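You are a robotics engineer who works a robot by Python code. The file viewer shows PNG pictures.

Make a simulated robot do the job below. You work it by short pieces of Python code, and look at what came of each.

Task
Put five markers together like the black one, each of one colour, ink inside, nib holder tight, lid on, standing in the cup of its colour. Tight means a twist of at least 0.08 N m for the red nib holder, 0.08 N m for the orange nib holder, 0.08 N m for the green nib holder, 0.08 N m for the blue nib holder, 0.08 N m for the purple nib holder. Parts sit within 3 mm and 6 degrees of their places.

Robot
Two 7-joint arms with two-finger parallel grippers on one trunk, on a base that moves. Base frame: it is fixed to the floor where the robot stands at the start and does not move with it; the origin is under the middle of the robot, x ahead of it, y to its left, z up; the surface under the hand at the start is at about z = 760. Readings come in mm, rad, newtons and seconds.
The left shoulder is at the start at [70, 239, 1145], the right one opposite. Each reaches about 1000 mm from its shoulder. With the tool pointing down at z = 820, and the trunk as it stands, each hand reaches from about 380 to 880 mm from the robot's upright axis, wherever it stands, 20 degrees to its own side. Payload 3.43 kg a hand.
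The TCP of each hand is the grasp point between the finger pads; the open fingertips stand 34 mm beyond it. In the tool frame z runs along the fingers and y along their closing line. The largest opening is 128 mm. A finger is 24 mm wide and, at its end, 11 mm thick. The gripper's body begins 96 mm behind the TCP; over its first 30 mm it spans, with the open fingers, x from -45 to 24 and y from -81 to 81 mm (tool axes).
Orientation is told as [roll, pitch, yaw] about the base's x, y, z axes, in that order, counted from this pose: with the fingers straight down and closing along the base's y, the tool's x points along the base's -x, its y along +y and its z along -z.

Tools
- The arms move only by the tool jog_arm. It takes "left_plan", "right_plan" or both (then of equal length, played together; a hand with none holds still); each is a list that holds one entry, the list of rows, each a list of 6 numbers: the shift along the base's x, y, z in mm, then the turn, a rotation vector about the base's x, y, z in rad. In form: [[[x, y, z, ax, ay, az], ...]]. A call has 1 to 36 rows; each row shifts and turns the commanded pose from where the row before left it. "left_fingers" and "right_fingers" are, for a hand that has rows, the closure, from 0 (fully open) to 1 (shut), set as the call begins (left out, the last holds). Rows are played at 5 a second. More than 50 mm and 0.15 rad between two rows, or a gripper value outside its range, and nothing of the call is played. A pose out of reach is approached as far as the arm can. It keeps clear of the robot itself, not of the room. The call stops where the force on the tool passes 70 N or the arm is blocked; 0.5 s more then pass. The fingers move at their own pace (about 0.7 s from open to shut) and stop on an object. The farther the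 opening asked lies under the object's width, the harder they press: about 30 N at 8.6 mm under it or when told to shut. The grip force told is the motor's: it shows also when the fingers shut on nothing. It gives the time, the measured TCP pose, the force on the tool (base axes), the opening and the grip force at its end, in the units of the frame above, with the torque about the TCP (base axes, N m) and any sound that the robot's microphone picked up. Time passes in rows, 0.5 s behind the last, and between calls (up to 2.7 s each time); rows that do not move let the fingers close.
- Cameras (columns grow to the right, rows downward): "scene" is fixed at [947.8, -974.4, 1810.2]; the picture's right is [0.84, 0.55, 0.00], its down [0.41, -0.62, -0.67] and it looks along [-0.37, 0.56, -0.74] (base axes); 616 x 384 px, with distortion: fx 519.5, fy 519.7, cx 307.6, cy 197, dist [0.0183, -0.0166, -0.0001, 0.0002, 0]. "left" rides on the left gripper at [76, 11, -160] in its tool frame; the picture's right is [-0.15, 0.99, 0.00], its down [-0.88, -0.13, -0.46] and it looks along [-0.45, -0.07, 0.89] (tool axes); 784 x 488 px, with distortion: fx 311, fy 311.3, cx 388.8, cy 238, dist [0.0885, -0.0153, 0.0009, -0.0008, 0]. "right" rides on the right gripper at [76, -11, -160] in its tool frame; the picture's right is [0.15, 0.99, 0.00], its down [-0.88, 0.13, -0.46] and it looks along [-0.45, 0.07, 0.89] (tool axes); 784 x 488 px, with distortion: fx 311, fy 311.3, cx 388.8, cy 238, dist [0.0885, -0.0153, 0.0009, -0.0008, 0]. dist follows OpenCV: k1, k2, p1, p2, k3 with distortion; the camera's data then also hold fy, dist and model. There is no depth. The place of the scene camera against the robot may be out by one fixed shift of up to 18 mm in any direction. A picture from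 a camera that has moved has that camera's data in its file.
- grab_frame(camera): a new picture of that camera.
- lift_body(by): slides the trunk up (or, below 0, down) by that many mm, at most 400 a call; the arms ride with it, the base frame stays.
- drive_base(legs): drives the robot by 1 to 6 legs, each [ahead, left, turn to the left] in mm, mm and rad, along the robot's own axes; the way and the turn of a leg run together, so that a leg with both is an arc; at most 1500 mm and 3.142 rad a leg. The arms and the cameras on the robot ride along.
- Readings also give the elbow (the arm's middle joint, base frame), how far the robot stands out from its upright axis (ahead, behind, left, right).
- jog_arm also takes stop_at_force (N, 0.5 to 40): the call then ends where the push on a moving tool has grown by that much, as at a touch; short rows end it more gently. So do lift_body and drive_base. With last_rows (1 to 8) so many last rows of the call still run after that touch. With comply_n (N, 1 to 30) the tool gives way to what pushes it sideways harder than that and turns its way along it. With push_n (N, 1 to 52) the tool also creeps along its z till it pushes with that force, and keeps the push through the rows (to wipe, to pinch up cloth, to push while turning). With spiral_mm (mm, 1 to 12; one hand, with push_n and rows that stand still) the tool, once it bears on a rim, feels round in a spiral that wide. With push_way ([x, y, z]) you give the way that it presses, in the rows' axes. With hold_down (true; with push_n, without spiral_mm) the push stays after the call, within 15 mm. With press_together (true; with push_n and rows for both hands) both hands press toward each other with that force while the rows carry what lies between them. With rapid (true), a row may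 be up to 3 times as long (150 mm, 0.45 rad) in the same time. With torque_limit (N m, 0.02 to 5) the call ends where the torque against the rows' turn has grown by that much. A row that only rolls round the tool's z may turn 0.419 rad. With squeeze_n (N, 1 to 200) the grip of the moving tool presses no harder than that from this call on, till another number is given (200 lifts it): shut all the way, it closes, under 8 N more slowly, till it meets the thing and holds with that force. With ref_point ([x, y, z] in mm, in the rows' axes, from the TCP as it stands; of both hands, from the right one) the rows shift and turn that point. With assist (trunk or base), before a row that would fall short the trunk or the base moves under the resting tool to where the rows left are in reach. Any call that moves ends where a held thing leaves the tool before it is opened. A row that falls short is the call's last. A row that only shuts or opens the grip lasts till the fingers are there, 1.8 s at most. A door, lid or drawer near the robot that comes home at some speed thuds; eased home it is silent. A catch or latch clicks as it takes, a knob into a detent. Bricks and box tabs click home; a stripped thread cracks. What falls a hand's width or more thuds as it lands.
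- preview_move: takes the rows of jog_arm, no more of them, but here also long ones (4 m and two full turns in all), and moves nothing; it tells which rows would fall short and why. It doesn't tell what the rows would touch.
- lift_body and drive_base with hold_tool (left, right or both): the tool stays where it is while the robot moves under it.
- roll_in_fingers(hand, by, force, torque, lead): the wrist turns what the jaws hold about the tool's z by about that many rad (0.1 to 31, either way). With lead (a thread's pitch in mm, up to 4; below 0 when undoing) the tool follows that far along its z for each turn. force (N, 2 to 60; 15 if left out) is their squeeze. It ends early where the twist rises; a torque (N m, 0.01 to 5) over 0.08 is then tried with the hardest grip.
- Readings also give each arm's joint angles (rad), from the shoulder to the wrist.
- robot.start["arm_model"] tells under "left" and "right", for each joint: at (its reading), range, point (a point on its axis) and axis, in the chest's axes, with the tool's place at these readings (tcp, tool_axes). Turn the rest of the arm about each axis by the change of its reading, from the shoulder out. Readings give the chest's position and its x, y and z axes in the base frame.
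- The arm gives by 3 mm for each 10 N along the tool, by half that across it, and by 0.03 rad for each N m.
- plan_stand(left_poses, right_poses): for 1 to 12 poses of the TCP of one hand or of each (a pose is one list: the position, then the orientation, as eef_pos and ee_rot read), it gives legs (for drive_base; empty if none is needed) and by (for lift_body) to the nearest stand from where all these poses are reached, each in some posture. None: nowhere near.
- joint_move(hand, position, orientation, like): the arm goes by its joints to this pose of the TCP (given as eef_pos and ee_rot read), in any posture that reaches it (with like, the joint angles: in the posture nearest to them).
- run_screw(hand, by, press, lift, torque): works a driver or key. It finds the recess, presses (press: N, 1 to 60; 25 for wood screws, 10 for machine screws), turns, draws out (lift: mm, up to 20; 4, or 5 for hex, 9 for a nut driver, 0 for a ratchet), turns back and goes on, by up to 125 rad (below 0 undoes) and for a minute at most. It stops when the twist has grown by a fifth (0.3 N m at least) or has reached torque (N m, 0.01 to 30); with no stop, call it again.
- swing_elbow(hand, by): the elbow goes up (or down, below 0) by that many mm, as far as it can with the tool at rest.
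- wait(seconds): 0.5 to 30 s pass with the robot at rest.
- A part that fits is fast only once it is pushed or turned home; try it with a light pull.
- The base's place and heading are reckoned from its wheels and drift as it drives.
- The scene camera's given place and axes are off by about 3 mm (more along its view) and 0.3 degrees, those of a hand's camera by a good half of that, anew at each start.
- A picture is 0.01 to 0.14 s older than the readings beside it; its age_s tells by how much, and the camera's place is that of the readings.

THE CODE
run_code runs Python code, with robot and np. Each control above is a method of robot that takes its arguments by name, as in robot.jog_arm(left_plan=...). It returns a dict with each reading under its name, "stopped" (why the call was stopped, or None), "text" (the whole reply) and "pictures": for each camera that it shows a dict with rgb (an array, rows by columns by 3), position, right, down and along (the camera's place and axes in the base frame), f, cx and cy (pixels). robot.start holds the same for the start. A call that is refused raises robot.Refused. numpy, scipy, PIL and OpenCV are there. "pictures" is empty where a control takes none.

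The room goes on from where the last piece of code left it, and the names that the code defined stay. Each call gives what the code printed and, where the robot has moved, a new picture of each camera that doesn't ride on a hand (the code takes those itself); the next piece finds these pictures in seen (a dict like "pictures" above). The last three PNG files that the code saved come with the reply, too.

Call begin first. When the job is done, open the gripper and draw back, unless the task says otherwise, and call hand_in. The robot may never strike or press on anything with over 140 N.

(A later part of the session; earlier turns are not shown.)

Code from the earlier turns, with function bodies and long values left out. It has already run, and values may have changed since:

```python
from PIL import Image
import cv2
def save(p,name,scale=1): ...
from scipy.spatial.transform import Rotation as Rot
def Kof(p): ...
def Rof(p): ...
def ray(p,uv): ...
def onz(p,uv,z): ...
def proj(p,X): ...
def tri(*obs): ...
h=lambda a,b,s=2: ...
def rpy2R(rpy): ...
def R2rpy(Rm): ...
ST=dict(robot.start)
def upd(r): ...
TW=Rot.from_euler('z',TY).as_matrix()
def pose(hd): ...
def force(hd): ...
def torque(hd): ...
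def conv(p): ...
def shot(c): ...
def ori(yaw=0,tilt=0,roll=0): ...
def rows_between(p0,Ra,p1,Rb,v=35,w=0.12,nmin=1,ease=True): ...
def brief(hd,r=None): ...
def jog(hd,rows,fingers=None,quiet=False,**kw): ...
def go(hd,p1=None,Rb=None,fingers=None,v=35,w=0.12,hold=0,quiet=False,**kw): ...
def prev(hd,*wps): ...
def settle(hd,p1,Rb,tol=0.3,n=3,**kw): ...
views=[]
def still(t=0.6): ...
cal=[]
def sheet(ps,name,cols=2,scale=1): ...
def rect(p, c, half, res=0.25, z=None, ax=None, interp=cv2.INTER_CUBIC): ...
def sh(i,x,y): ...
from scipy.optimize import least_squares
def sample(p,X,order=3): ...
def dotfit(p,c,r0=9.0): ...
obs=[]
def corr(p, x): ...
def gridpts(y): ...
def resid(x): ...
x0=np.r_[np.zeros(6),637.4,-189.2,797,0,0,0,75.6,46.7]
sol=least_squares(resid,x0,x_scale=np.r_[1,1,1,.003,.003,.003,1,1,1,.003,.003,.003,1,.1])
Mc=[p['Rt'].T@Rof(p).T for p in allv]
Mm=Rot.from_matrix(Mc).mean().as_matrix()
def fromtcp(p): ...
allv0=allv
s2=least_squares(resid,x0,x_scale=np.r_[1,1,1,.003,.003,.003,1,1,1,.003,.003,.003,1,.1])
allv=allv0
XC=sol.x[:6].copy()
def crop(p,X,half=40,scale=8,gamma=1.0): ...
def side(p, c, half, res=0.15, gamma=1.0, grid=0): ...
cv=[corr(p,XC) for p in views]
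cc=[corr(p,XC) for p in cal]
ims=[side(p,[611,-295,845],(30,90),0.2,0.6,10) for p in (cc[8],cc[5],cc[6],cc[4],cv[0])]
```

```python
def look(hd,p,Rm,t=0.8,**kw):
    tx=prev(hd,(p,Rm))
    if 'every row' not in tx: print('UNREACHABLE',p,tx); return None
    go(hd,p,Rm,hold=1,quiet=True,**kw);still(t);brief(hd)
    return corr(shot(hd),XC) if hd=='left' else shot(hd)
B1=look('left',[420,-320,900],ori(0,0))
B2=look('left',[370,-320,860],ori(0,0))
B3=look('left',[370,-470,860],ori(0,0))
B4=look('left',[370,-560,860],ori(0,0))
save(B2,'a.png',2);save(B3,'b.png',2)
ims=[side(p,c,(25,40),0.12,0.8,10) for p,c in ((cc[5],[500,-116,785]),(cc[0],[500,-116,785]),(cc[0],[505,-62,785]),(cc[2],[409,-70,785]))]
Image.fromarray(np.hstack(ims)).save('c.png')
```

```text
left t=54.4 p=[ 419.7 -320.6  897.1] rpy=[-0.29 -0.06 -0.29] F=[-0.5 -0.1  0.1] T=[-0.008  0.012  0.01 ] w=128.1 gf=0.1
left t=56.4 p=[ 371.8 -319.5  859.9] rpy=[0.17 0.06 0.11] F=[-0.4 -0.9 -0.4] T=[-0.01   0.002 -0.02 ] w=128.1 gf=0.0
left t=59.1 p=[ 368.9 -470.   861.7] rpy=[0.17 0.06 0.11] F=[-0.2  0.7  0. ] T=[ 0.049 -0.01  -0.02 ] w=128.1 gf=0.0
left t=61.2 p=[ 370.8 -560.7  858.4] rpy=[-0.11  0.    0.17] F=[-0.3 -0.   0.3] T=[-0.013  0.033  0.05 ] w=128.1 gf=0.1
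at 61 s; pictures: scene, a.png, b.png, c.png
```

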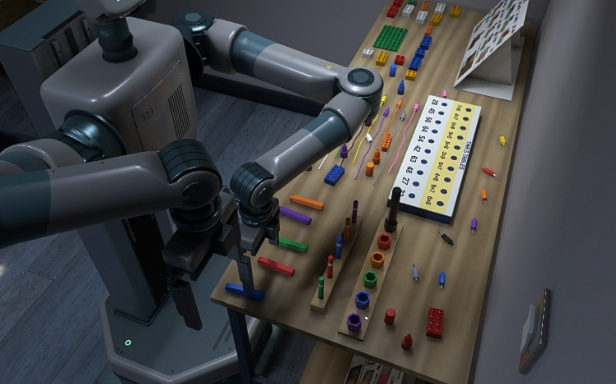

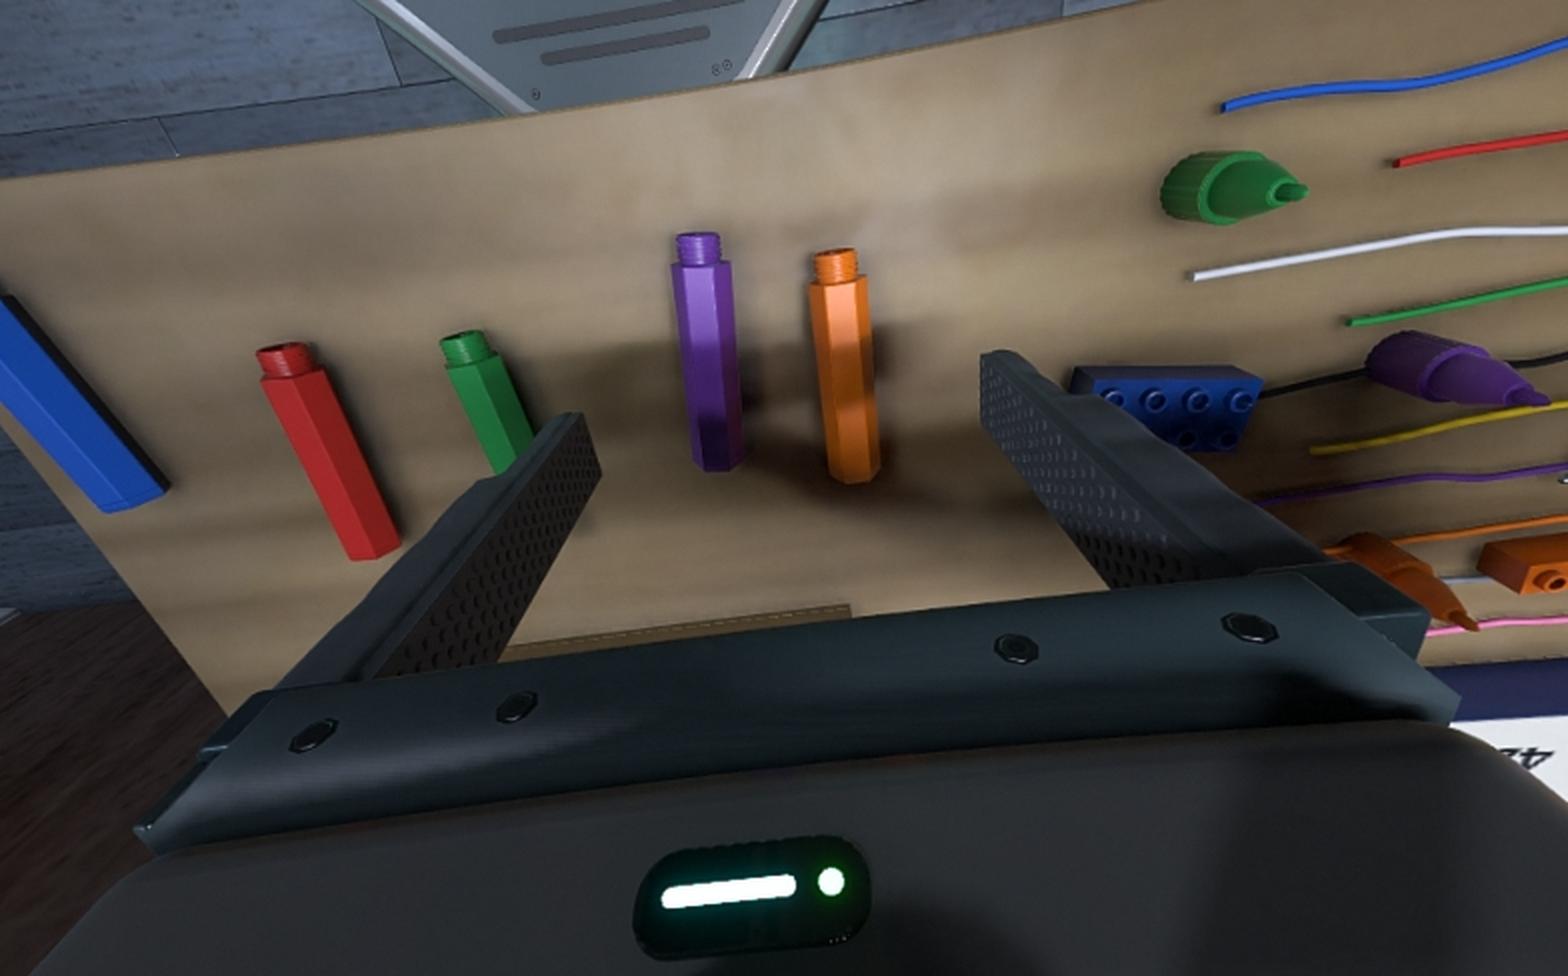

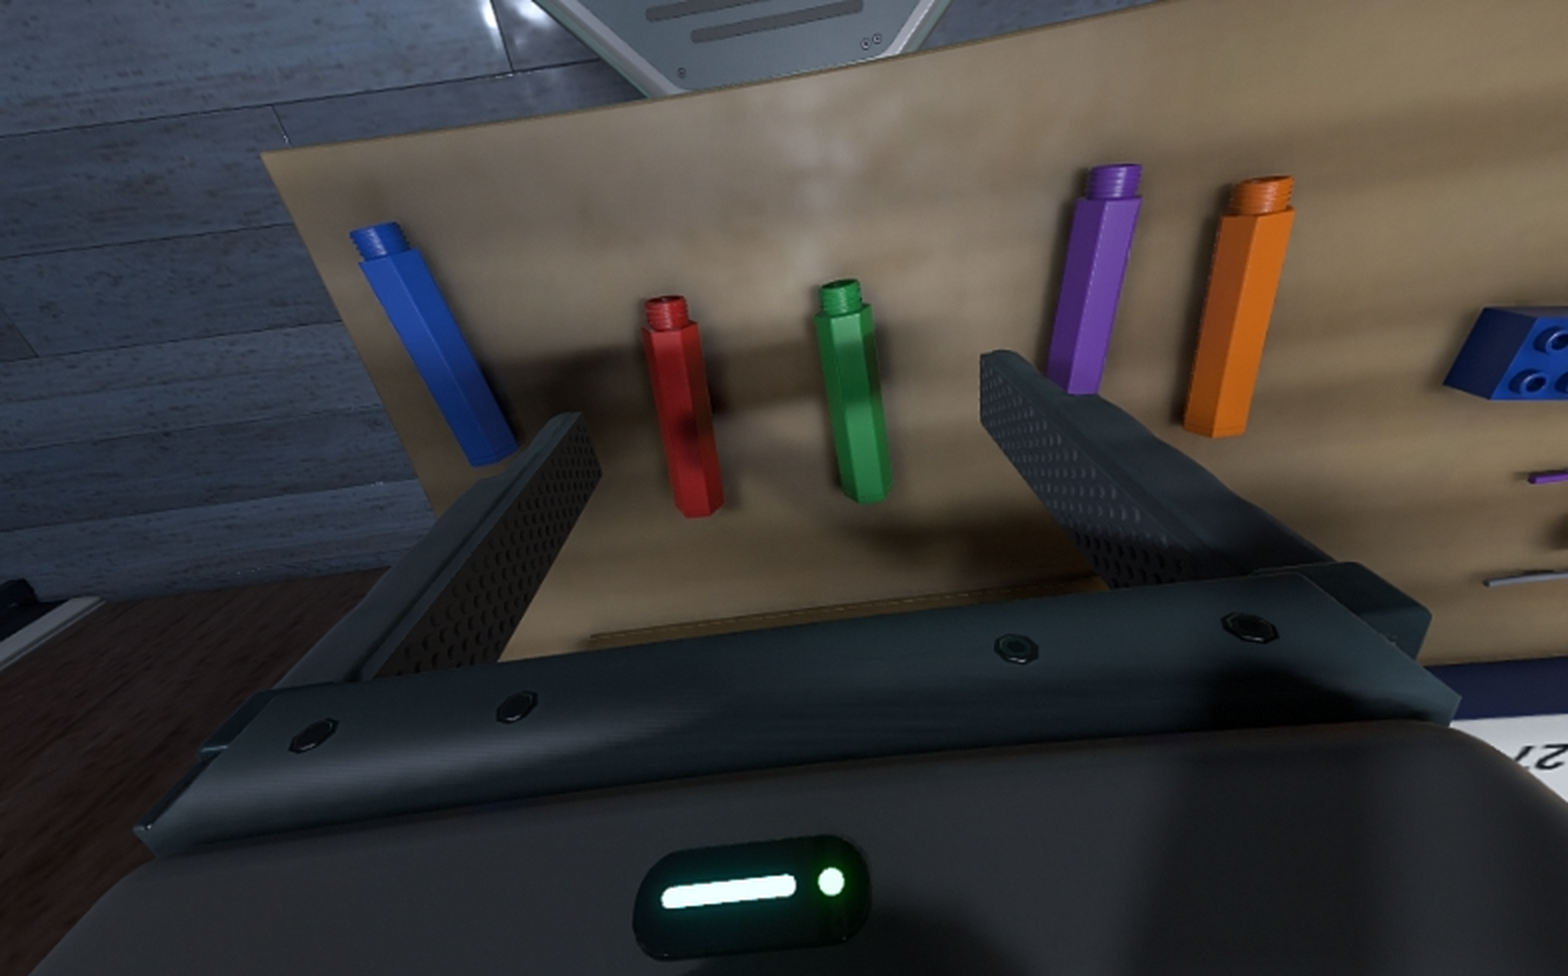

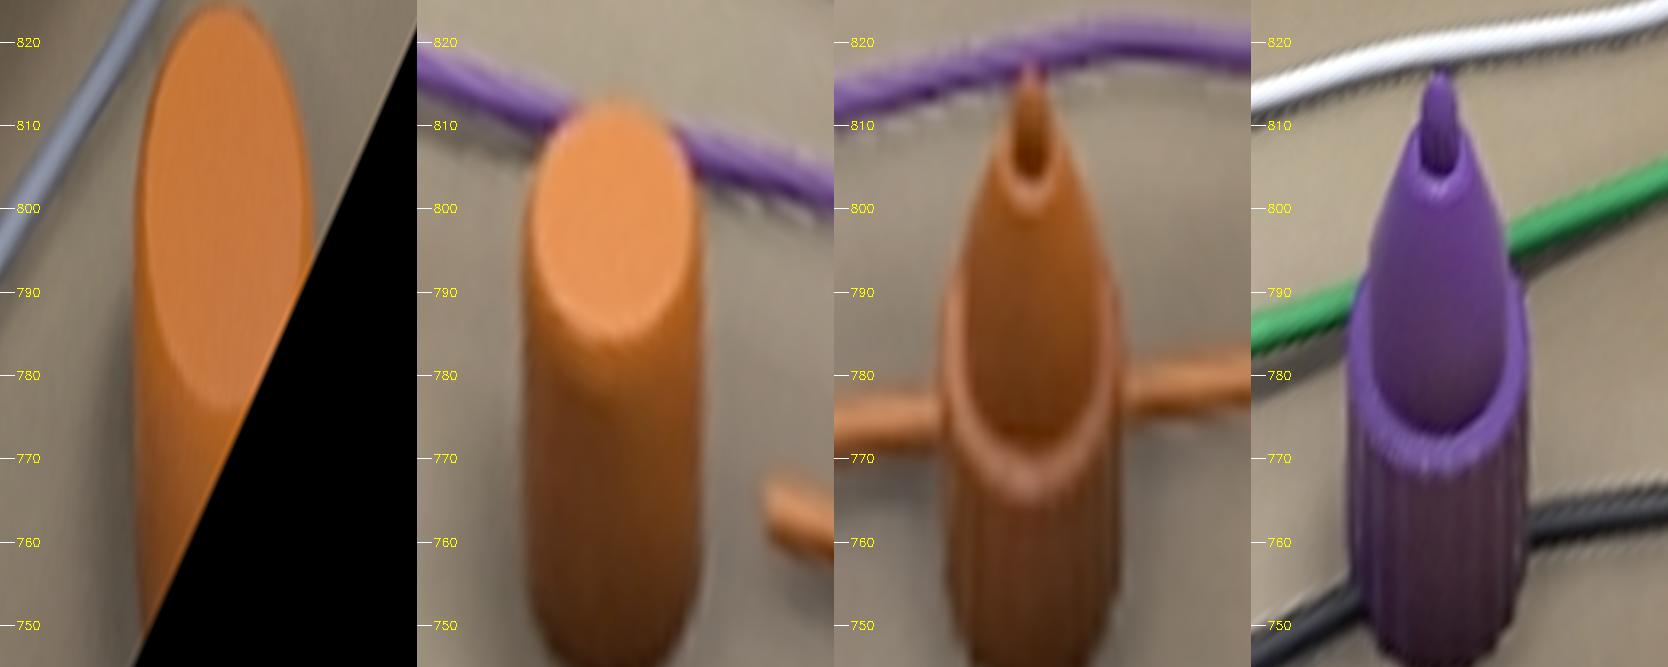

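```python
def top(p,c,half,res=0.15,grid=10,gamma=1.0,marks=()):
    im,G=rect(p,c,half,res)
    if gamma!=1: im=(255*(im/255.)**gamma).astype(np.uint8)
    im=np.ascontiguousarray(im)
    ns=G[:,0,0];ss=G[0,:,1]
    for n in np.arange(np.ceil(ns[-1]/grid)*grid,ns[0],grid):
        y=int(round((ns[0]-n)/res));cv2.line(im,(0,y),(12,y),(255,255,255),1);cv2.putText(im,str(int(n)),(14,y+4),0,0.4,(255,255,0),1)
    for s_ in np.arange(np.ceil(ss[-1]/grid)*grid,ss[0],grid):
        x=int(round((ss[0]-s_)/res));cv2.line(im,(x,0),(x,12),(255,255,255),1);cv2.putText(im,str(int(s_)),(x-16,24),0,0.4,(255,255,0),1)
    for m in marks:
        m=np.atleast_2d(m);pts=np.c_[(ss[0]-m[:,1])/res,(ns[0]-m[:,0])/res]
        for q in pts: cv2.circle(im,(int(round(q[0]*16)),int(round(q[1]*16))),14,(255,255,255),-1,cv2.LINE_AA,4)
    return im
Image.fromarray(np.hstack([top(B2,[368,-316,769.5],(50,62),0.14),top(B3,[385,-465,769.5],(60,62),0.14)])).save('a.png')
Image.fromarray(np.hstack([top(cv[0],[609,-478,799],(25,25),0.1),top(cv[2],[609,-478,799],(25,25),0.1),top(cv[3],[609,-478,799],(25,25),0.1)])).save('b.png')
```

```text
at 61 s; pictures: a.png, b.png
```

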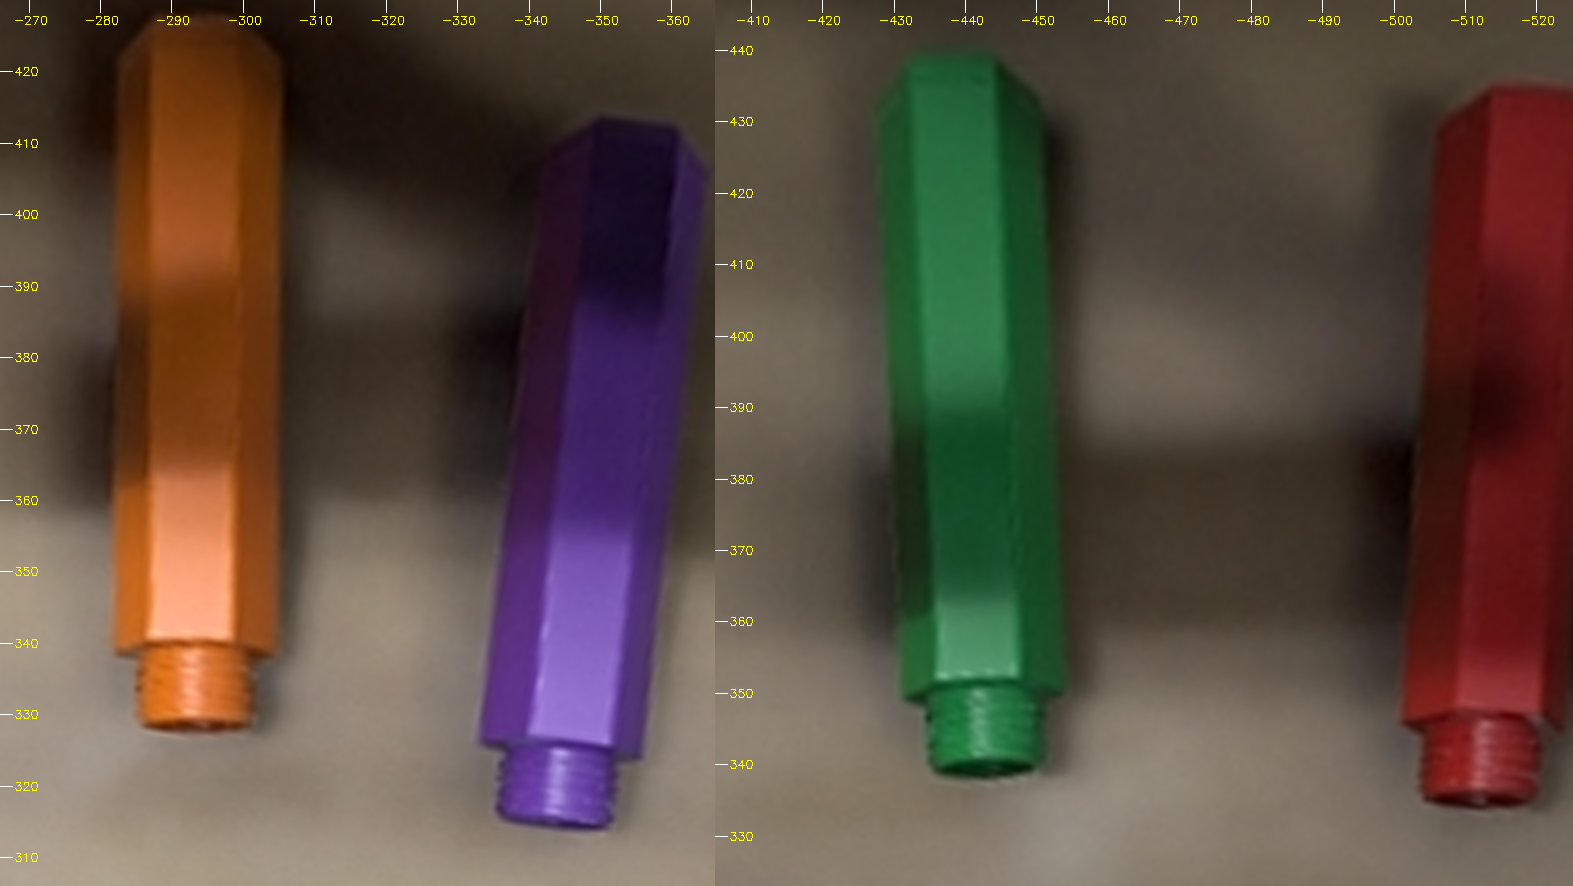

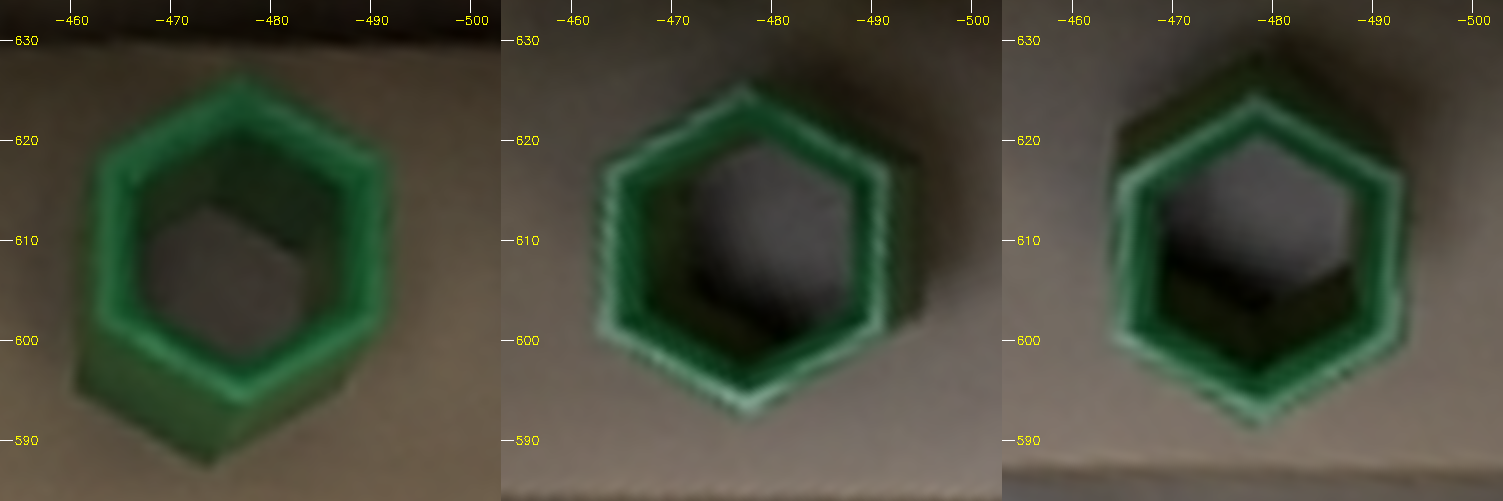

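```python
go('left',[420,-400,980],ori(0,0),quiet=True)
def bp(p,Rm): return list(map(float,np.r_[TW@np.array(p,float),R2rpy(TW@Rm)]))
for t in (45,55,60):
  for yaw,sg in ((0,1),(180,-1)):
    picks=[bp([345,s_,790],ori(yaw,sg*t)) for s_ in (-293,-440,-600)]
    if yaw==0: places=[bp([609,s_,860],ori(150,t-90)) for s_ in (-358,-597)]
    else: places=[bp([609,s_,860],ori(-30,90-t)) for s_ in (-358,-597)]
    r=robot.plan_stand(left_poses=picks+places);print(t,yaw,r['text'])
for t in (45,55):
    print(t,prev('left',([345,-440,900],ori(0,t)),([345,-440,790],ori(0,t))))
    print(t,prev('left',([420,-400,980],ori(90,0)),([420,-400,980],ori(180,0)),([345,-440,900],ori(180,-t)),([345,-440,790],ori(180,-t))))
```

```text
45 0 legs: []
by: 100.0
45 180 legs: []
by: 100.0
55 0 legs: [[0.0, -75.0, 0.0]]
by: 100.0
55 180 legs: []
by: 100.0
60 0 legs: []
by: 100.0
60 180 legs: []
by: 100.0
45 left hand would fall short: row 1, 2 (row 1: joint 4 at its end (1 is at the shoulder); short by 48.0 mm and 0.332 rad; another posture of the arm reaches the last pose; with assist the robot looks for a place from which the rows are in reach)
45 left hand would fall short: row 3, 4 (row 3: joint 4 at its end (1 is at the shoulder); short by 46.0 mm and 0.314 rad; another posture of the arm reaches the last pose; with assist the robot looks for a place from which the rows are in reach)
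55 left hand would fall short: row 1, 2 (row 1: joint 4 at its end (1 is at the shoulder); short by 58.0 mm and 0.489 rad; the last pose is in reach with the trunk moved by 50.0 mm; with assist the robot looks for a place from which the rows are in reach)
55 left hand would fall short: row 3, 4 (row 3: joint 4 at its end (1 is at the shoulder); short by 58.0 mm and 0.489 rad; the last pose is in reach with the trunk moved by 50.0 mm; with assist the robot looks for a place from which the rows are in reach)
at 63 s; pictures: scene
```

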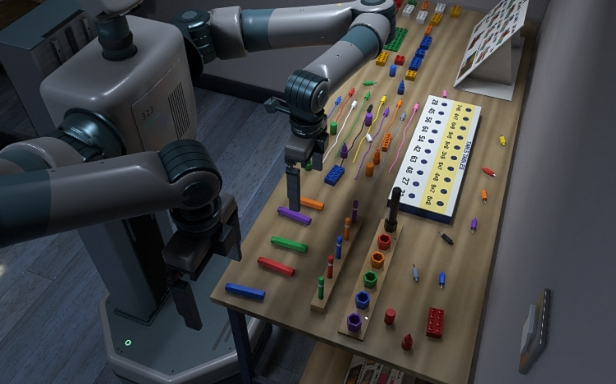

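```python
print(prev('right',([380,-950,1100],ori(0,0))))
go('right',[380,-950,1100],ori(0,0))
r=upd(robot.drive_base(legs=[[-150,0,0]]));still(2.0);brief('left');print(ST['robot x, y, heading'])
FI={}
look('left',[420,-200,980],ori(0,0))
for f in (1.0,0.85,0.7):
    jog('left',[[0.]*6]*5,fingers=f);FI[f]=(shot('left'),ST['left_grip_width'])
Image.fromarray(np.hstack([crop(FI[f][0],(389,250),(65,80),4,0.6) for f in FI])).save('a.png')
for t in (45,55,60):
    print(t,prev('left',([345,-440,900],ori(0,t)),([345,-440,790],ori(0,t)),([345,-293,790],ori(0,t)),([345,-600,790],ori(0,t))))
```

```text
every row is in reach
right t=65.7 p=[ 379.5 -950.2 1101.5] rpy=[0.06 0.11 0.11] F=[0.2 0.5 1. ] T=[-0.031 -0.004 -0.02 ] w=128.1 gf=0.0 {"right joints allow a turn about the tool's z of": [6.109, -0.349]}
left t=69.8 p=[ 270.  -399.4  979.6] rpy=[-0.06 -0.   -0.29] F=[0.  0.1 0.4] T=[-0.022 -0.006  0.01 ] w=128.1 gf=0.1
[-73.4, -466.1, 0.207]
left t=72.8 p=[ 419.2 -199.4  980.8] rpy=[-0.17 -0.11  0.17] F=[0.3 0.3 0.1] T=[ 0.036  0.023 -0.02 ] w=128.1 gf=0.1
left t=74.8 p=[ 420.3 -199.3  981.4] rpy=[0.06 0.11 0.11] F=[-0.2  0.1  0.4] T=[ 0.008 -0.012 -0.02 ] w=0.1 gf=22.9 {'left_mean force': [-0.02, -0.03, -0.06], 'right_mean force': [-0.06, 0.01, 0.01], "left joints allow a turn about the tool's z of": [0.873, -5.061]}
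left t=76.2 p=[ 420.4 -198.9  981.3] rpy=[0.11 0.11 0.11] F=[ 0.5 -0.5  0.5] T=[-0.033 -0.013 -0.01 ] w=18.9 gf=0.0 {'left_mean force': [0.22, 0.04, -0.11], 'right_mean force': [0.14, 0.23, -0.1], "left joints allow a turn about the tool's z of": [0.873, -5.061]}
left t=77.6 p=[ 420.8 -200.   981.4] rpy=[0.11 0.23 0.11] F=[-0.2  0.6 -0.4] T=[-0.002 -0.01  -0.02 ] w=38.1 gf=0.1 {'left_mean force': [0.01, 0.09, 0.08], 'right_mean force': [-0.13, 0.0, 0.11], "left joints allow a turn about the tool's z of": [0.873, -5.061]}
45 every row is in reach
55 left hand would fall short: row 3 (row 3: joint 3, 5 at its end (1 is at the shoulder); short by 38.0 mm and 0.017 rad; another posture of the arm reaches the last pose; with assist the robot looks for a place from which the rows are in reach)
60 left hand would fall short: row 3, 4 (row 3: joint 3, 5 at its end (1 is at the shoulder); short by 63.0 mm and 0.017 rad; another posture of the arm reaches the last pose; with assist the robot looks for a place from which the rows are in reach)
at 78 s; pictures: scene, a.png
```

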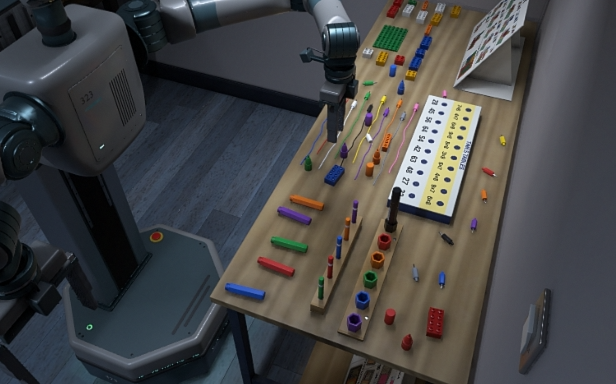

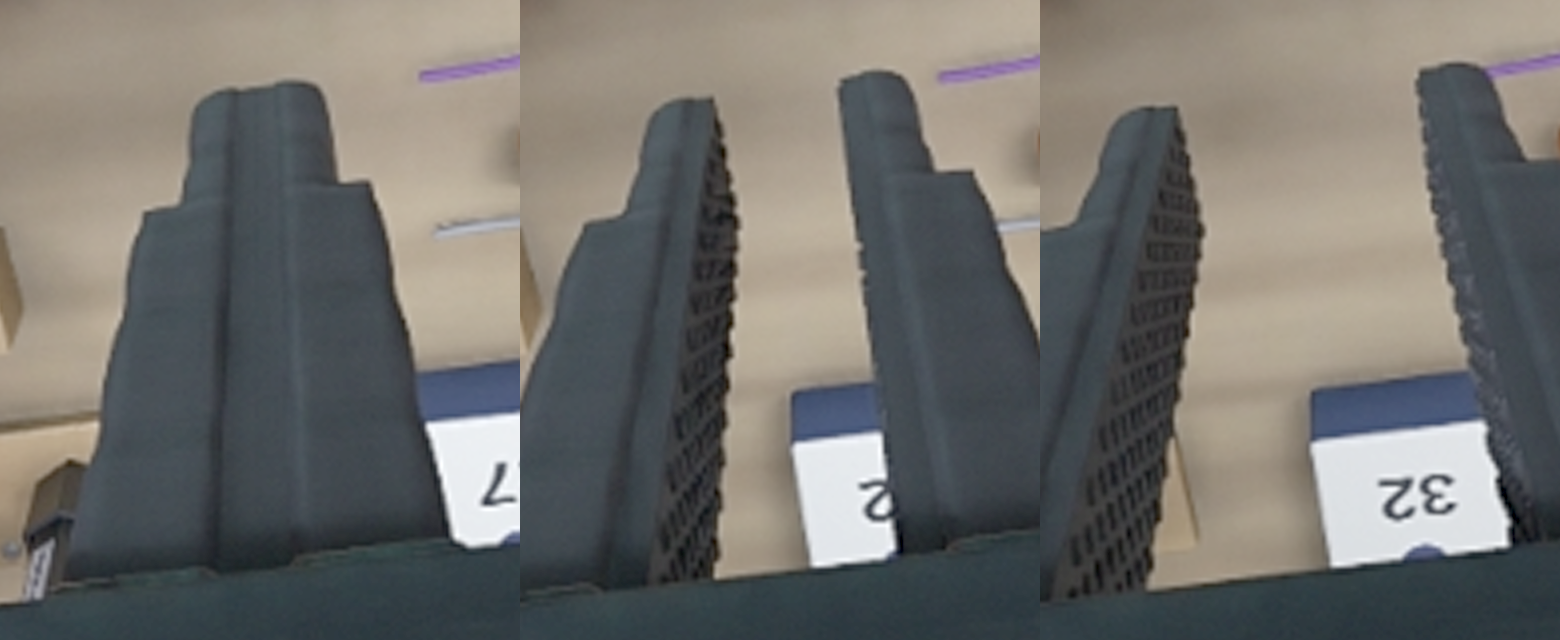

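```python
jog('left',[[0.]*6]*4,fingers=0,quiet=True)
r=upd(robot.drive_base(legs=[[130,0,0]]));still(2.0);brief('left');print(ST['robot x, y, heading'])
cal2=[]
go('left',[660,-80,980],ori(0,0),quiet=True)
for z,yaws in ((945,np.arange(-20,261,35)),(850,np.arange(260,-21,-35))):
    for y in yaws:
        t=prev('left',([660,-80,z],ori(y,0)))
        if 'every row' not in t: print('skip',z,y,t[:90]); continue
        go('left',[660,-80,z],ori(y,0),hold=1,quiet=True);still(0.8);cal2.append(shot('left'))
brief('left')
sheet(cal2,'cal.png',5,0.4)
```

```text
left t=83.3 p=[ 547.5 -199.   980. ] rpy=[-0.06  0.11  0.11] F=[ 0.5 -0.9  0.4] T=[ 0.011 -0.043  0.01 ] w=127.9 gf=0.2
[49.5, -441.8, 0.206]
left t=132.3 p=[661.6 -80.7 850.4] rpy=[ -0.17   0.06 -19.71] F=[-0.3  0.3  0.4] T=[-0.014 -0.018 -0.03 ] w=127.9 gf=0.0
at 132 s; pictures: scene, cal.png
```

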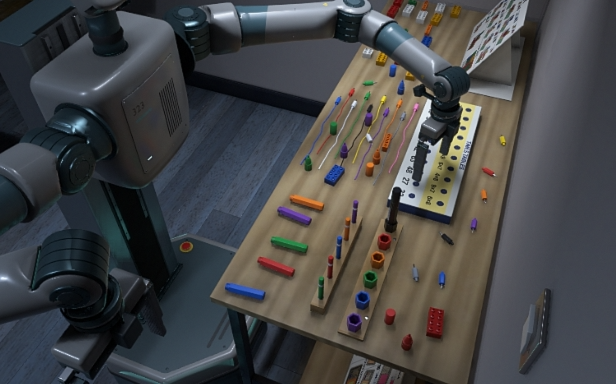

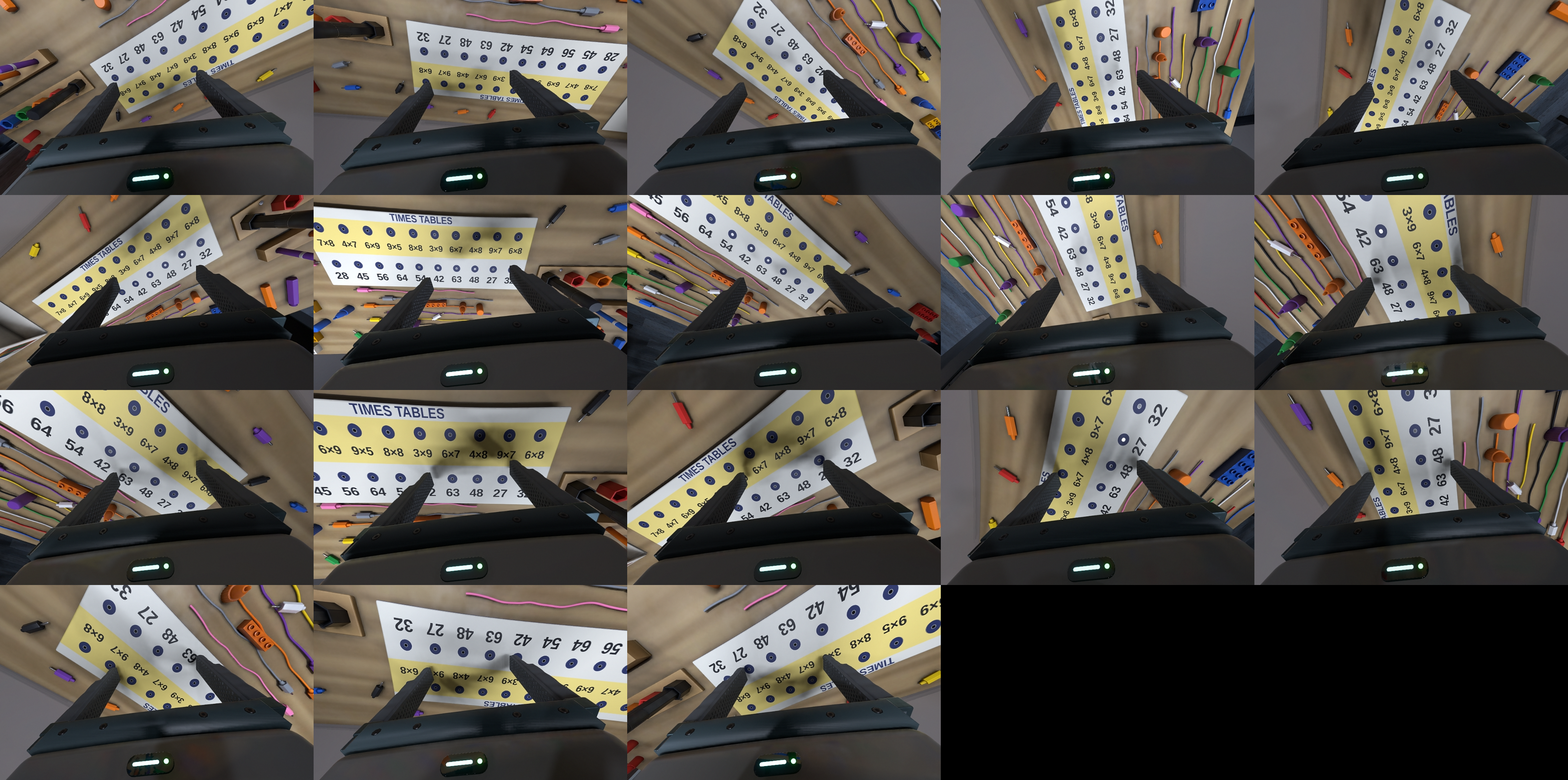

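```python
def dotfit2(p,c,r0=9.0):
    o=dotfit(p,c,r0)
    return o
def detect(ps,grid0):
    obs=[]
    for vi,p in enumerate(ps):
        sh_=np.zeros(3)
        for rep in range(2):
            cur=[]
            for gi,g in enumerate(grid0):
                o=dotfit(p,g+sh_)
                if o is not None: cur.append((vi,gi,proj(p,o[0])[0],o[0]-g))
            if cur: sh_=np.mean([c[3] for c in cur],0)
        obs+=cur
        print(vi,len(cur),sh_.round(2),end=' | ')
    return obs
G0=gridpts(sol.x[6:])
obs2=detect([corr(p,XC) for p in cal2],G0)
```

```text
0 15 [-0.07  1.98  0.  ] | 1 16 [-0.47  3.03  0.  ] | 2 13 [0.04 1.02 0.  ] | 3 13 [-0.87  1.22  0.  ] | 4 14 [0.43 1.01 0.  ] | 5 15 [0.69 1.42 0.  ] | 6 18 [-0.04  1.59  0.  ] | 7 11 [0.33 1.74 0.  ] | 8 10 [0.28 1.47 0.  ] | 9 8 [-0.31  0.95  0.  ] | 10 10 [-0.25  1.2   0.  ] | 11 13 [-0.46  1.39  0.  ] | 12 13 [-0.06  1.71  0.  ] | 13 8 [-0.37  1.09  0.  ] | 14 9 [0.32 1.95 0.  ] | 15 9 [0.05 1.82 0.  ] | 16 11 [1.03 1.44 0.  ] | 17 11 [1.28 1.13 0.  ] |
at 132 s; pictures: none, as the robot has not moved
```

```python
def campose(p,pos,Rc):
    q=dict(p);q['position']=pos;q['right'],q['down'],q['along']=Rc.T;return q
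def orth(M):
    U,_,Vt=np.linalg.svd(M);return U@Vt
Mm=Rot.from_matrix([p['Rt'].T@orth(Rof(p).T) for p in cal2+cal+views]).mean().as_matrix()
print(Mm.T)
def pnp(p,ob,G):
    f=lambda x:np.concatenate([proj(corr(p,x),G[gi])[0]-uv for _,gi,uv,_ in ob])
    s_=least_squares(f,np.zeros(6),x_scale=[1,1,1,.003,.003,.003]);return corr(p,s_.x),s_.fun.std()
Gp=gridpts(np.r_[637,-188.3,796.8,0,0,-0.006,76,47])
tru=[]
for vi,p in enumerate(cal2):
    q,e=pnp(p,[o for o in obs2 if o[0]==vi],Gp);tru.append(q)
    Rq=Rof(q).T
    print(vi,round(e,2),'cam: dpos',(q['position']-p['position']).round(2),'drot',np.degrees(Rot.from_matrix(Rq@orth(Rof(p).T).T).as_rotvec()).round(2),
      ' tcp: dpos',(q['position']-p['tcp']-p['Rt']@[76,11,-160]).round(2),'drot',np.degrees(Rot.from_matrix(Rq@(p['Rt']@Mm).T).as_rotvec()).round(2),' cam-tcp',(p['position']-p['tcp']-p['Rt']@[76,11,-160]).round(2))
```

```text
[[-0.147  0.989  0.   ]
 [-0.881 -0.131 -0.456]
 [-0.451 -0.067  0.89 ]]
0 0.04 cam: dpos [-1.21  0.61  1.23] drot [-0.14 -0.11 -0.44]  tcp: dpos [-2.76 -0.3   1.48] drot [-0.07 -0.18 -0.38]  cam-tcp [-1.55 -0.91  0.26]
1 0.04 cam: dpos [-0.64 -1.1   0.82] drot [-0.1  -0.14 -0.34]  tcp: dpos [-1.33 -1.19  0.98] drot [-0.05 -0.1  -0.34]  cam-tcp [-0.69 -0.09  0.16]
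2 0.03 cam: dpos [ 0.16 -0.49  0.95] drot [ 0.09  0.04 -0.33]  tcp: dpos [-0.89 -1.61  0.57] drot [ 0.08 -0.   -0.08]  cam-tcp [-1.05 -1.12 -0.39]
3 0.04 cam: dpos [ 1.89 -0.2   1.95] drot [-0.03  0.11 -0.25]  tcp: dpos [-0.63 -1.82  0.62] drot [-0.02  0.09 -0.28]  cam-tcp [-2.52 -1.62 -1.33]
4 0.04 cam: dpos [0.56 0.21 1.2 ] drot [ 0.03  0.06 -0.3 ]  tcp: dpos [-0.74 -0.44  0.54] drot [-0.02  0.04 -0.23]  cam-tcp [-1.3  -0.65 -0.66]
5 0.04 cam: dpos [0.28 0.57 1.95] drot [-0.03  0.05 -0.28]  tcp: dpos [-1.41 -0.71  1.86] drot [ 0.07  0.07 -0.26]  cam-tcp [-1.69 -1.29 -0.09]
6 0.05 cam: dpos [0.42 0.85 2.24] drot [-0.04 -0.03 -0.3 ]  tcp: dpos [-2.3  -0.03  0.8 ] drot [-0.04 -0.1  -0.34]  cam-tcp [-2.71 -0.88 -1.44]
7 0.05 cam: dpos [0.3  0.6  1.24] drot [ 0.01  0.11 -0.32]  tcp: dpos [-0.91 -0.7   1.53] drot [-0.06  0.03 -0.23]  cam-tcp [-1.21 -1.3   0.29]
8 0.04 cam: dpos [-0.93  1.5   1.82] drot [-0.09 -0.06 -0.31]  tcp: dpos [-1.25  0.87  1.47] drot [-0.13 -0.02 -0.31]  cam-tcp [-0.32 -0.63 -0.35]
9 0.04 cam: dpos [-0.11  1.56  1.13] drot [-0.16 -0.03 -0.33]  tcp: dpos [-1.18 -0.13  2.08] drot [-0.15 -0.04 -0.29]  cam-tcp [-1.07 -1.69  0.95]
10 0.06 cam: dpos [0.06 1.33 1.33] drot [-0.09 -0.02 -0.3 ]  tcp: dpos [-2.11  0.38  1.04] drot [-0.03  0.05 -0.45]  cam-tcp [-2.17 -0.95 -0.29]
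11 0.05 cam: dpos [0.41 1.08 1.04] drot [-0.06  0.02 -0.37]  tcp: dpos [-1.6   0.51  1.83] drot [-0.1  -0.03 -0.23]  cam-tcp [-2.01 -0.57  0.78]
12 0.04 cam: dpos [0.2  1.04 0.75] drot [-0.04 -0.02 -0.26]  tcp: dpos [-0.66  0.77  1.16] drot [-0.12  0.07 -0.35]  cam-tcp [-0.87 -0.28  0.41]
13 0.05 cam: dpos [ 0.26 -0.24  1.8 ] drot [ 0.16 -0.1  -0.44]  tcp: dpos [-0.84 -0.87 -0.27] drot [ 0.02 -0.06 -0.35]  cam-tcp [-1.09 -0.63 -2.07]
14 0.05 cam: dpos [ 0.44 -0.52  1.46] drot [-0.    0.12 -0.29]  tcp: dpos [-1.31 -0.44  0.38] drot [-0.01  0.05 -0.35]  cam-tcp [-1.76  0.08 -1.08]
15 0.06 cam: dpos [ 0.26 -0.82  1.54] drot [ 0.07  0.06 -0.36]  tcp: dpos [-2.5  -0.4   1.37] drot [-0.03 -0.03 -0.38]  cam-tcp [-2.76  0.42 -0.17]
16 0.05 cam: dpos [-1.26 -0.15  1.16] drot [-0.01 -0.06 -0.29]  tcp: dpos [-0.66 -0.99  1.5 ] drot [-0.11  0.06 -0.26]  cam-tcp [ 0.6  -0.85  0.34]
17 0.07 cam: dpos [-1.19  0.57  0.69] drot [-0.04  0.02 -0.38]  tcp: dpos [-2.53 -0.18  1.55] drot [ 0.01  0.13 -0.41]  cam-tcp [-1.34 -0.75  0.86]
at 132 s; pictures: none, as the robot has not moved
```

```python
def fuse(p,off=np.array([76,11,-160.]),M=None):
    # tool pose from both readings
    M=Mm if M is None else M
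    Rt=Rot.from_matrix([p['Rt'],orth(Rof(p).T)@M.T]).mean().as_matrix()
    tcp=0.5*(p['tcp']+p['position']-Rt@off)
    return tcp,Rt
G1=gridpts(np.r_[637,-189.8,796.8,0,0,-0.006,76,47])
tru1=[pnp(p,[o for o in obs if o[0]==vi],G1)[0] for vi,p in enumerate(cal)]
A=[];b=[];Ar=[];br=[]
for k,(p,q) in enumerate(list(zip(cal2,tru))+list(zip(cal,tru1))):
    tcp,Rt=fuse(p);grp=0 if k<len(cal2) else 1
    E=np.zeros((3,6));E[:,3*grp:3*grp+3]=np.eye(3)
    Ar.append(np.c_[Rt,E]);br.append(Rot.from_matrix(Rof(q).T@(Rt@Mm).T).as_rotvec())
    A.append(np.c_[Rt,E]);b.append(q['position']-tcp-Rt@[76,11,-160])
A=np.vstack(A);b=np.concatenate(b);Ar=np.vstack(Ar);br=np.concatenate(br)
xr=np.linalg.lstsq(Ar,br,rcond=None)[0];print('rot',np.degrees(xr),np.degrees((br-Ar@xr).std()),np.degrees(np.sqrt(np.diag(np.linalg.inv(Ar.T@Ar)))*(br-Ar@xr).std()))
xt=np.linalg.lstsq(A,b,rcond=None)[0];print('pos',xt,(b-A@xt).std(),np.sqrt(np.diag(np.linalg.inv(A.T@A)))*(b-A@xt).std())
print((b-A@xt).reshape(-1,3).round(2))
```

```text
rot [-0.026 -0.047  0.245 -0.038 -0.006 -0.072  0.006  0.011 -0.072] 0.053820910375910996 [0.011 0.011 0.07  0.013 0.013 0.071 0.019 0.019 0.07 ]
pos [ 0.576 -0.566 -0.97  -0.828 -0.001  0.268 -0.739 -0.006  0.541] 0.39066802183213484 [0.079 0.079 0.507 0.093 0.093 0.516 0.136 0.136 0.507]
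[[-0.36  0.56  0.13]
 [ 0.23 -0.41 -0.35]
 [ 0.38 -0.18 -0.46]
 [ 0.96 -0.38  0.05]
 [-0.04  0.06 -0.38]
 [-0.51 -0.27  0.69]
 [-0.53 -0.23  0.25]
 [ 0.59 -0.92  0.14]
 [ 0.18  0.49  0.42]
 [ 0.65  0.05  0.36]
 [-0.28  0.13 -0.04]
 [-0.21  0.08  0.18]
 [-0.2   0.6  -0.27]
 [-0.31 -0.45 -0.51]
 [-0.06  0.13 -0.31]
 [-0.29  0.12  0.22]
 [ 0.19  0.07  0.04]
 [-0.38  0.56 -0.16]
 [-0.48  0.38  0.93]
 [ 0.79  0.15  0.25]
 [-0.04 -0.51  0.13]
 [ 0.21  0.36  0.3 ]
 [-0.53  0.14 -0.25]
 [ 0.06  0.19  0.42]
 [ 0.13 -0.43 -0.65]
 [-0.07  0.04 -0.69]
 [-0.07 -0.32 -0.45]]
at 132 s; pictures: none, as the robot has not moved
```

```python
CO={'left':np.array([76,11,-160.])+xt[:3]};CM={'left':Rot.from_rotvec(xr[:3]).as_matrix()@Mm}
def toolcam(p):
    return campose(p,CO[p['cam']],CM[p['cam']])
def fix(p):
    if p['cam']!='left': return p
    tcp,Rt=fuse(p)
    q=campose(p,tcp+Rt@CO['left'],Rt@CM['left']);q['tcp_read']=p['tcp'];q['Rt_read']=p['Rt'];q['tcp']=tcp;q['Rt']=Rt
    return q
def pic(hd='left'): return fix(shot(hd))
def overlay(p,center,half,scale,lines,gamma=0.7,col=(255,255,0),dots=True):
    uv=proj(p,center)[0] if len(center)==3 else np.array(center,float)
    hx,hy=(half,half) if np.isscalar(half) else half
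    im=np.ascontiguousarray(crop(p,uv,half,scale,gamma))
    for ln in lines:
        q=(proj(p,np.array(ln,float))-uv+[hx,hy])*scale
        if dots:
            for a in q: cv2.circle(im,(int(a[0]*16),int(a[1]*16)),16,col,-1,cv2.LINE_AA,4)
        else: cv2.polylines(im,[np.round(q*16).astype(np.int32)],False,col,1,cv2.LINE_AA,4)
    return im
def seg(a,b,n=12): return np.linspace(np.array(a,float),np.array(b,float),n)
def fingerlines(w):
    ls=[]
    for sg in(-1,1):
        y=sg*w/2
        ls+=[seg([12,y,34],[12,y,-40],38),seg([-12,y,34],[-12,y,-40],38),seg([12,y,34],[-12,y,34]),seg([12,y,34],[12,y+sg*11,34],5)]
    return ls
p38=toolcam(FI[0.7][0]);p128=toolcam(cal2[12])
Image.fromarray(np.hstack([overlay(p128,[0,-64,20],(30,45),8,fingerlines(128)),overlay(p38,[0,0,20],(45,45),8,fingerlines(38.1)),overlay(p128,[0,64,20],(30,45),8,fingerlines(128))])).save('a.png')
go('left',[560,-150,1000],ori(0,0),quiet=True)
r=upd(robot.drive_base(legs=[[-130,0,0]]));still(2.0);brief('left');print(ST['robot x, y, heading'])
```

```text
left t=138.2 p=[ 429.8 -150.6 1000.6] rpy=[ 0.11 -0.17 -0.17] F=[0.1 0.2 0.7] T=[0.018 0.037 0.01 ] w=127.9 gf=0.1
[-82.1, -466.9, 0.204]
at 138 s; pictures: scene, a.png
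```

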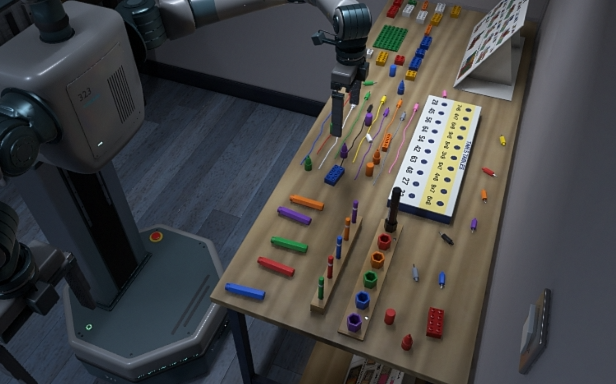

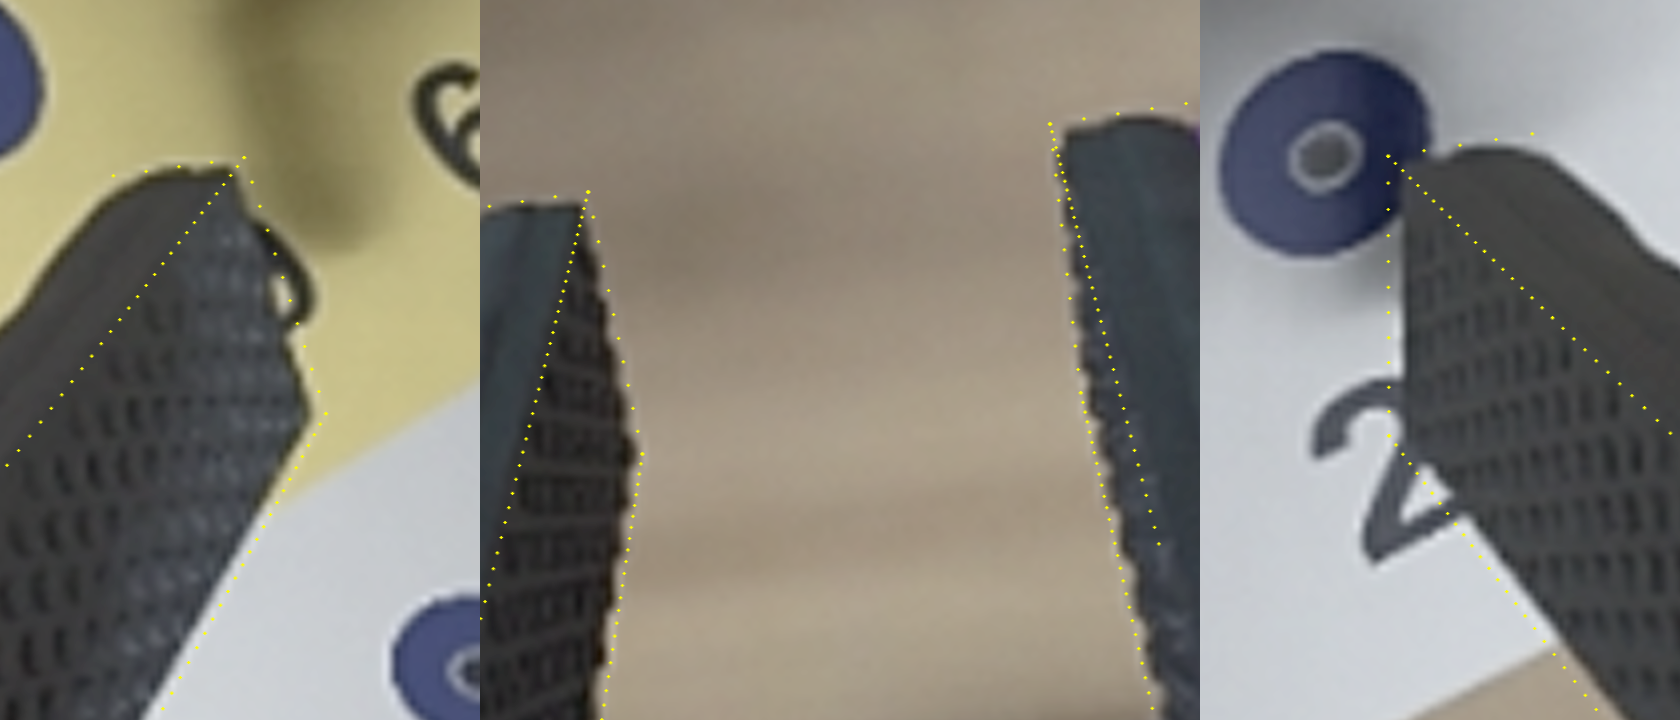

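```python
go('left',[455,-245,900],ori(0,0),fingers=1,quiet=True)
go('left',[455,-245,806],ori(0,0),hold=2);still()
T0=pic();print('fused',T0['tcp'])
r=go('left',[455,-245,788],ori(0,0),v=1.5,stop_at_force=3);still();brief('left');print(ST['left_mean force'],pic()['tcp'])
go('left',[455,-245,930],ori(0,0),quiet=True)
jog('left',[[0.]*6]*4,fingers=0,quiet=True)
for t in (45,50,55):
  for s_,cs in ((-293,-418),(-347,-597),(-440,-478),(-514,-358),(-610,-538)):
    print(t,s_,prev('left',([420,s_,930],ori(90,0)),([420,s_,930],ori(180,0)),([345,s_,900],ori(180,-t)),([345,s_,790],ori(180,-t)),([370,s_,980],ori(180,-t)),([480,s_,1000],ori(180,0)),([480,cs,1000],ori(75,0)),([560,cs,980],ori(-30,90-t)),([609,cs,930],ori(-30,90-t)),([609,cs,840],ori(-30,90-t)))[:200])
```

```text
left t=141.3 p=[ 452.9 -243.6  806.5] rpy=[0.23 0.23 0.34] F=[-0.4 -1.3  0.2] T=[ 0.02  -0.004  0.04 ] w=0.0 gf=23.3 {'left_mean force': [0.46, -0.14, -0.74], 'right_mean force': [-0.01, 0.03, -0.23], "left joints allow a turn about the tool's z of": [0.873, -5.236]}
fused [ 451.135 -243.614  806.726]
left t=145.0 p=[ 455.9 -245.1  793.6] rpy=[ 0.17  0.   -0.11] F=[-0.3 -0.1 -0.7] T=[ 0.006 -0.022 -0.01 ] w=0.0 gf=23.4 STOPPED: stopped in row 13 (left hand): the force on the tool changed by as much as was asked; the commanded pose now lies on the row's line, as far along as the tool got {"left joints allow a turn about the tool's z of": [0.873, -5.236], 'stopped in row 13 (left hand)': "the force on the tool changed by as much as was asked; the commanded pose now lies on the row's line, as far along as the tool got"}
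left t=145.6 p=[ 455.9 -245.2  793.8] rpy=[ 0.17 -0.11 -0.11] F=[-0.7 -0.6  0.8] T=[-0.013  0.033 -0.02 ] w=0.0 gf=23.8
[0.14, -0.18, 0.06] [ 454.228 -245.036  794.444]
45 -293 left hand would fall short: row 3 (row 3: joint 4 at its end (1 is at the shoulder); short by 4.0 mm and 0.035 rad; another posture of the arm reaches the last pose; with assist the robot looks for a 
45 -347 every row is in reach
45 -440 every row is in reach
45 -514 every row is in reach
45 -610 every row is in reach
50 -293 left hand would fall short: row 3, 4, 5 (row 3: joint 4 at its end (1 is at the shoulder); short by 9.0 mm and 0.087 rad; another posture of the arm reaches the last pose; with assist the robot looks 
50 -347 every row is in reach
50 -440 every row is in reach
50 -514 every row is in reach
50 -610 every row is in reach
55 -293 left hand would fall short: row 3, 4, 5 (row 3: joint 4 at its end (1 is at the shoulder); short by 13.0 mm and 0.14 rad; another posture of the arm reaches the last pose; with assist the robot looks 
55 -347 every row is in reach
55 -440 every row is in reach
55 -514 every row is in reach
55 -610 every row is in reach
at 149 s; pictures: scene
```

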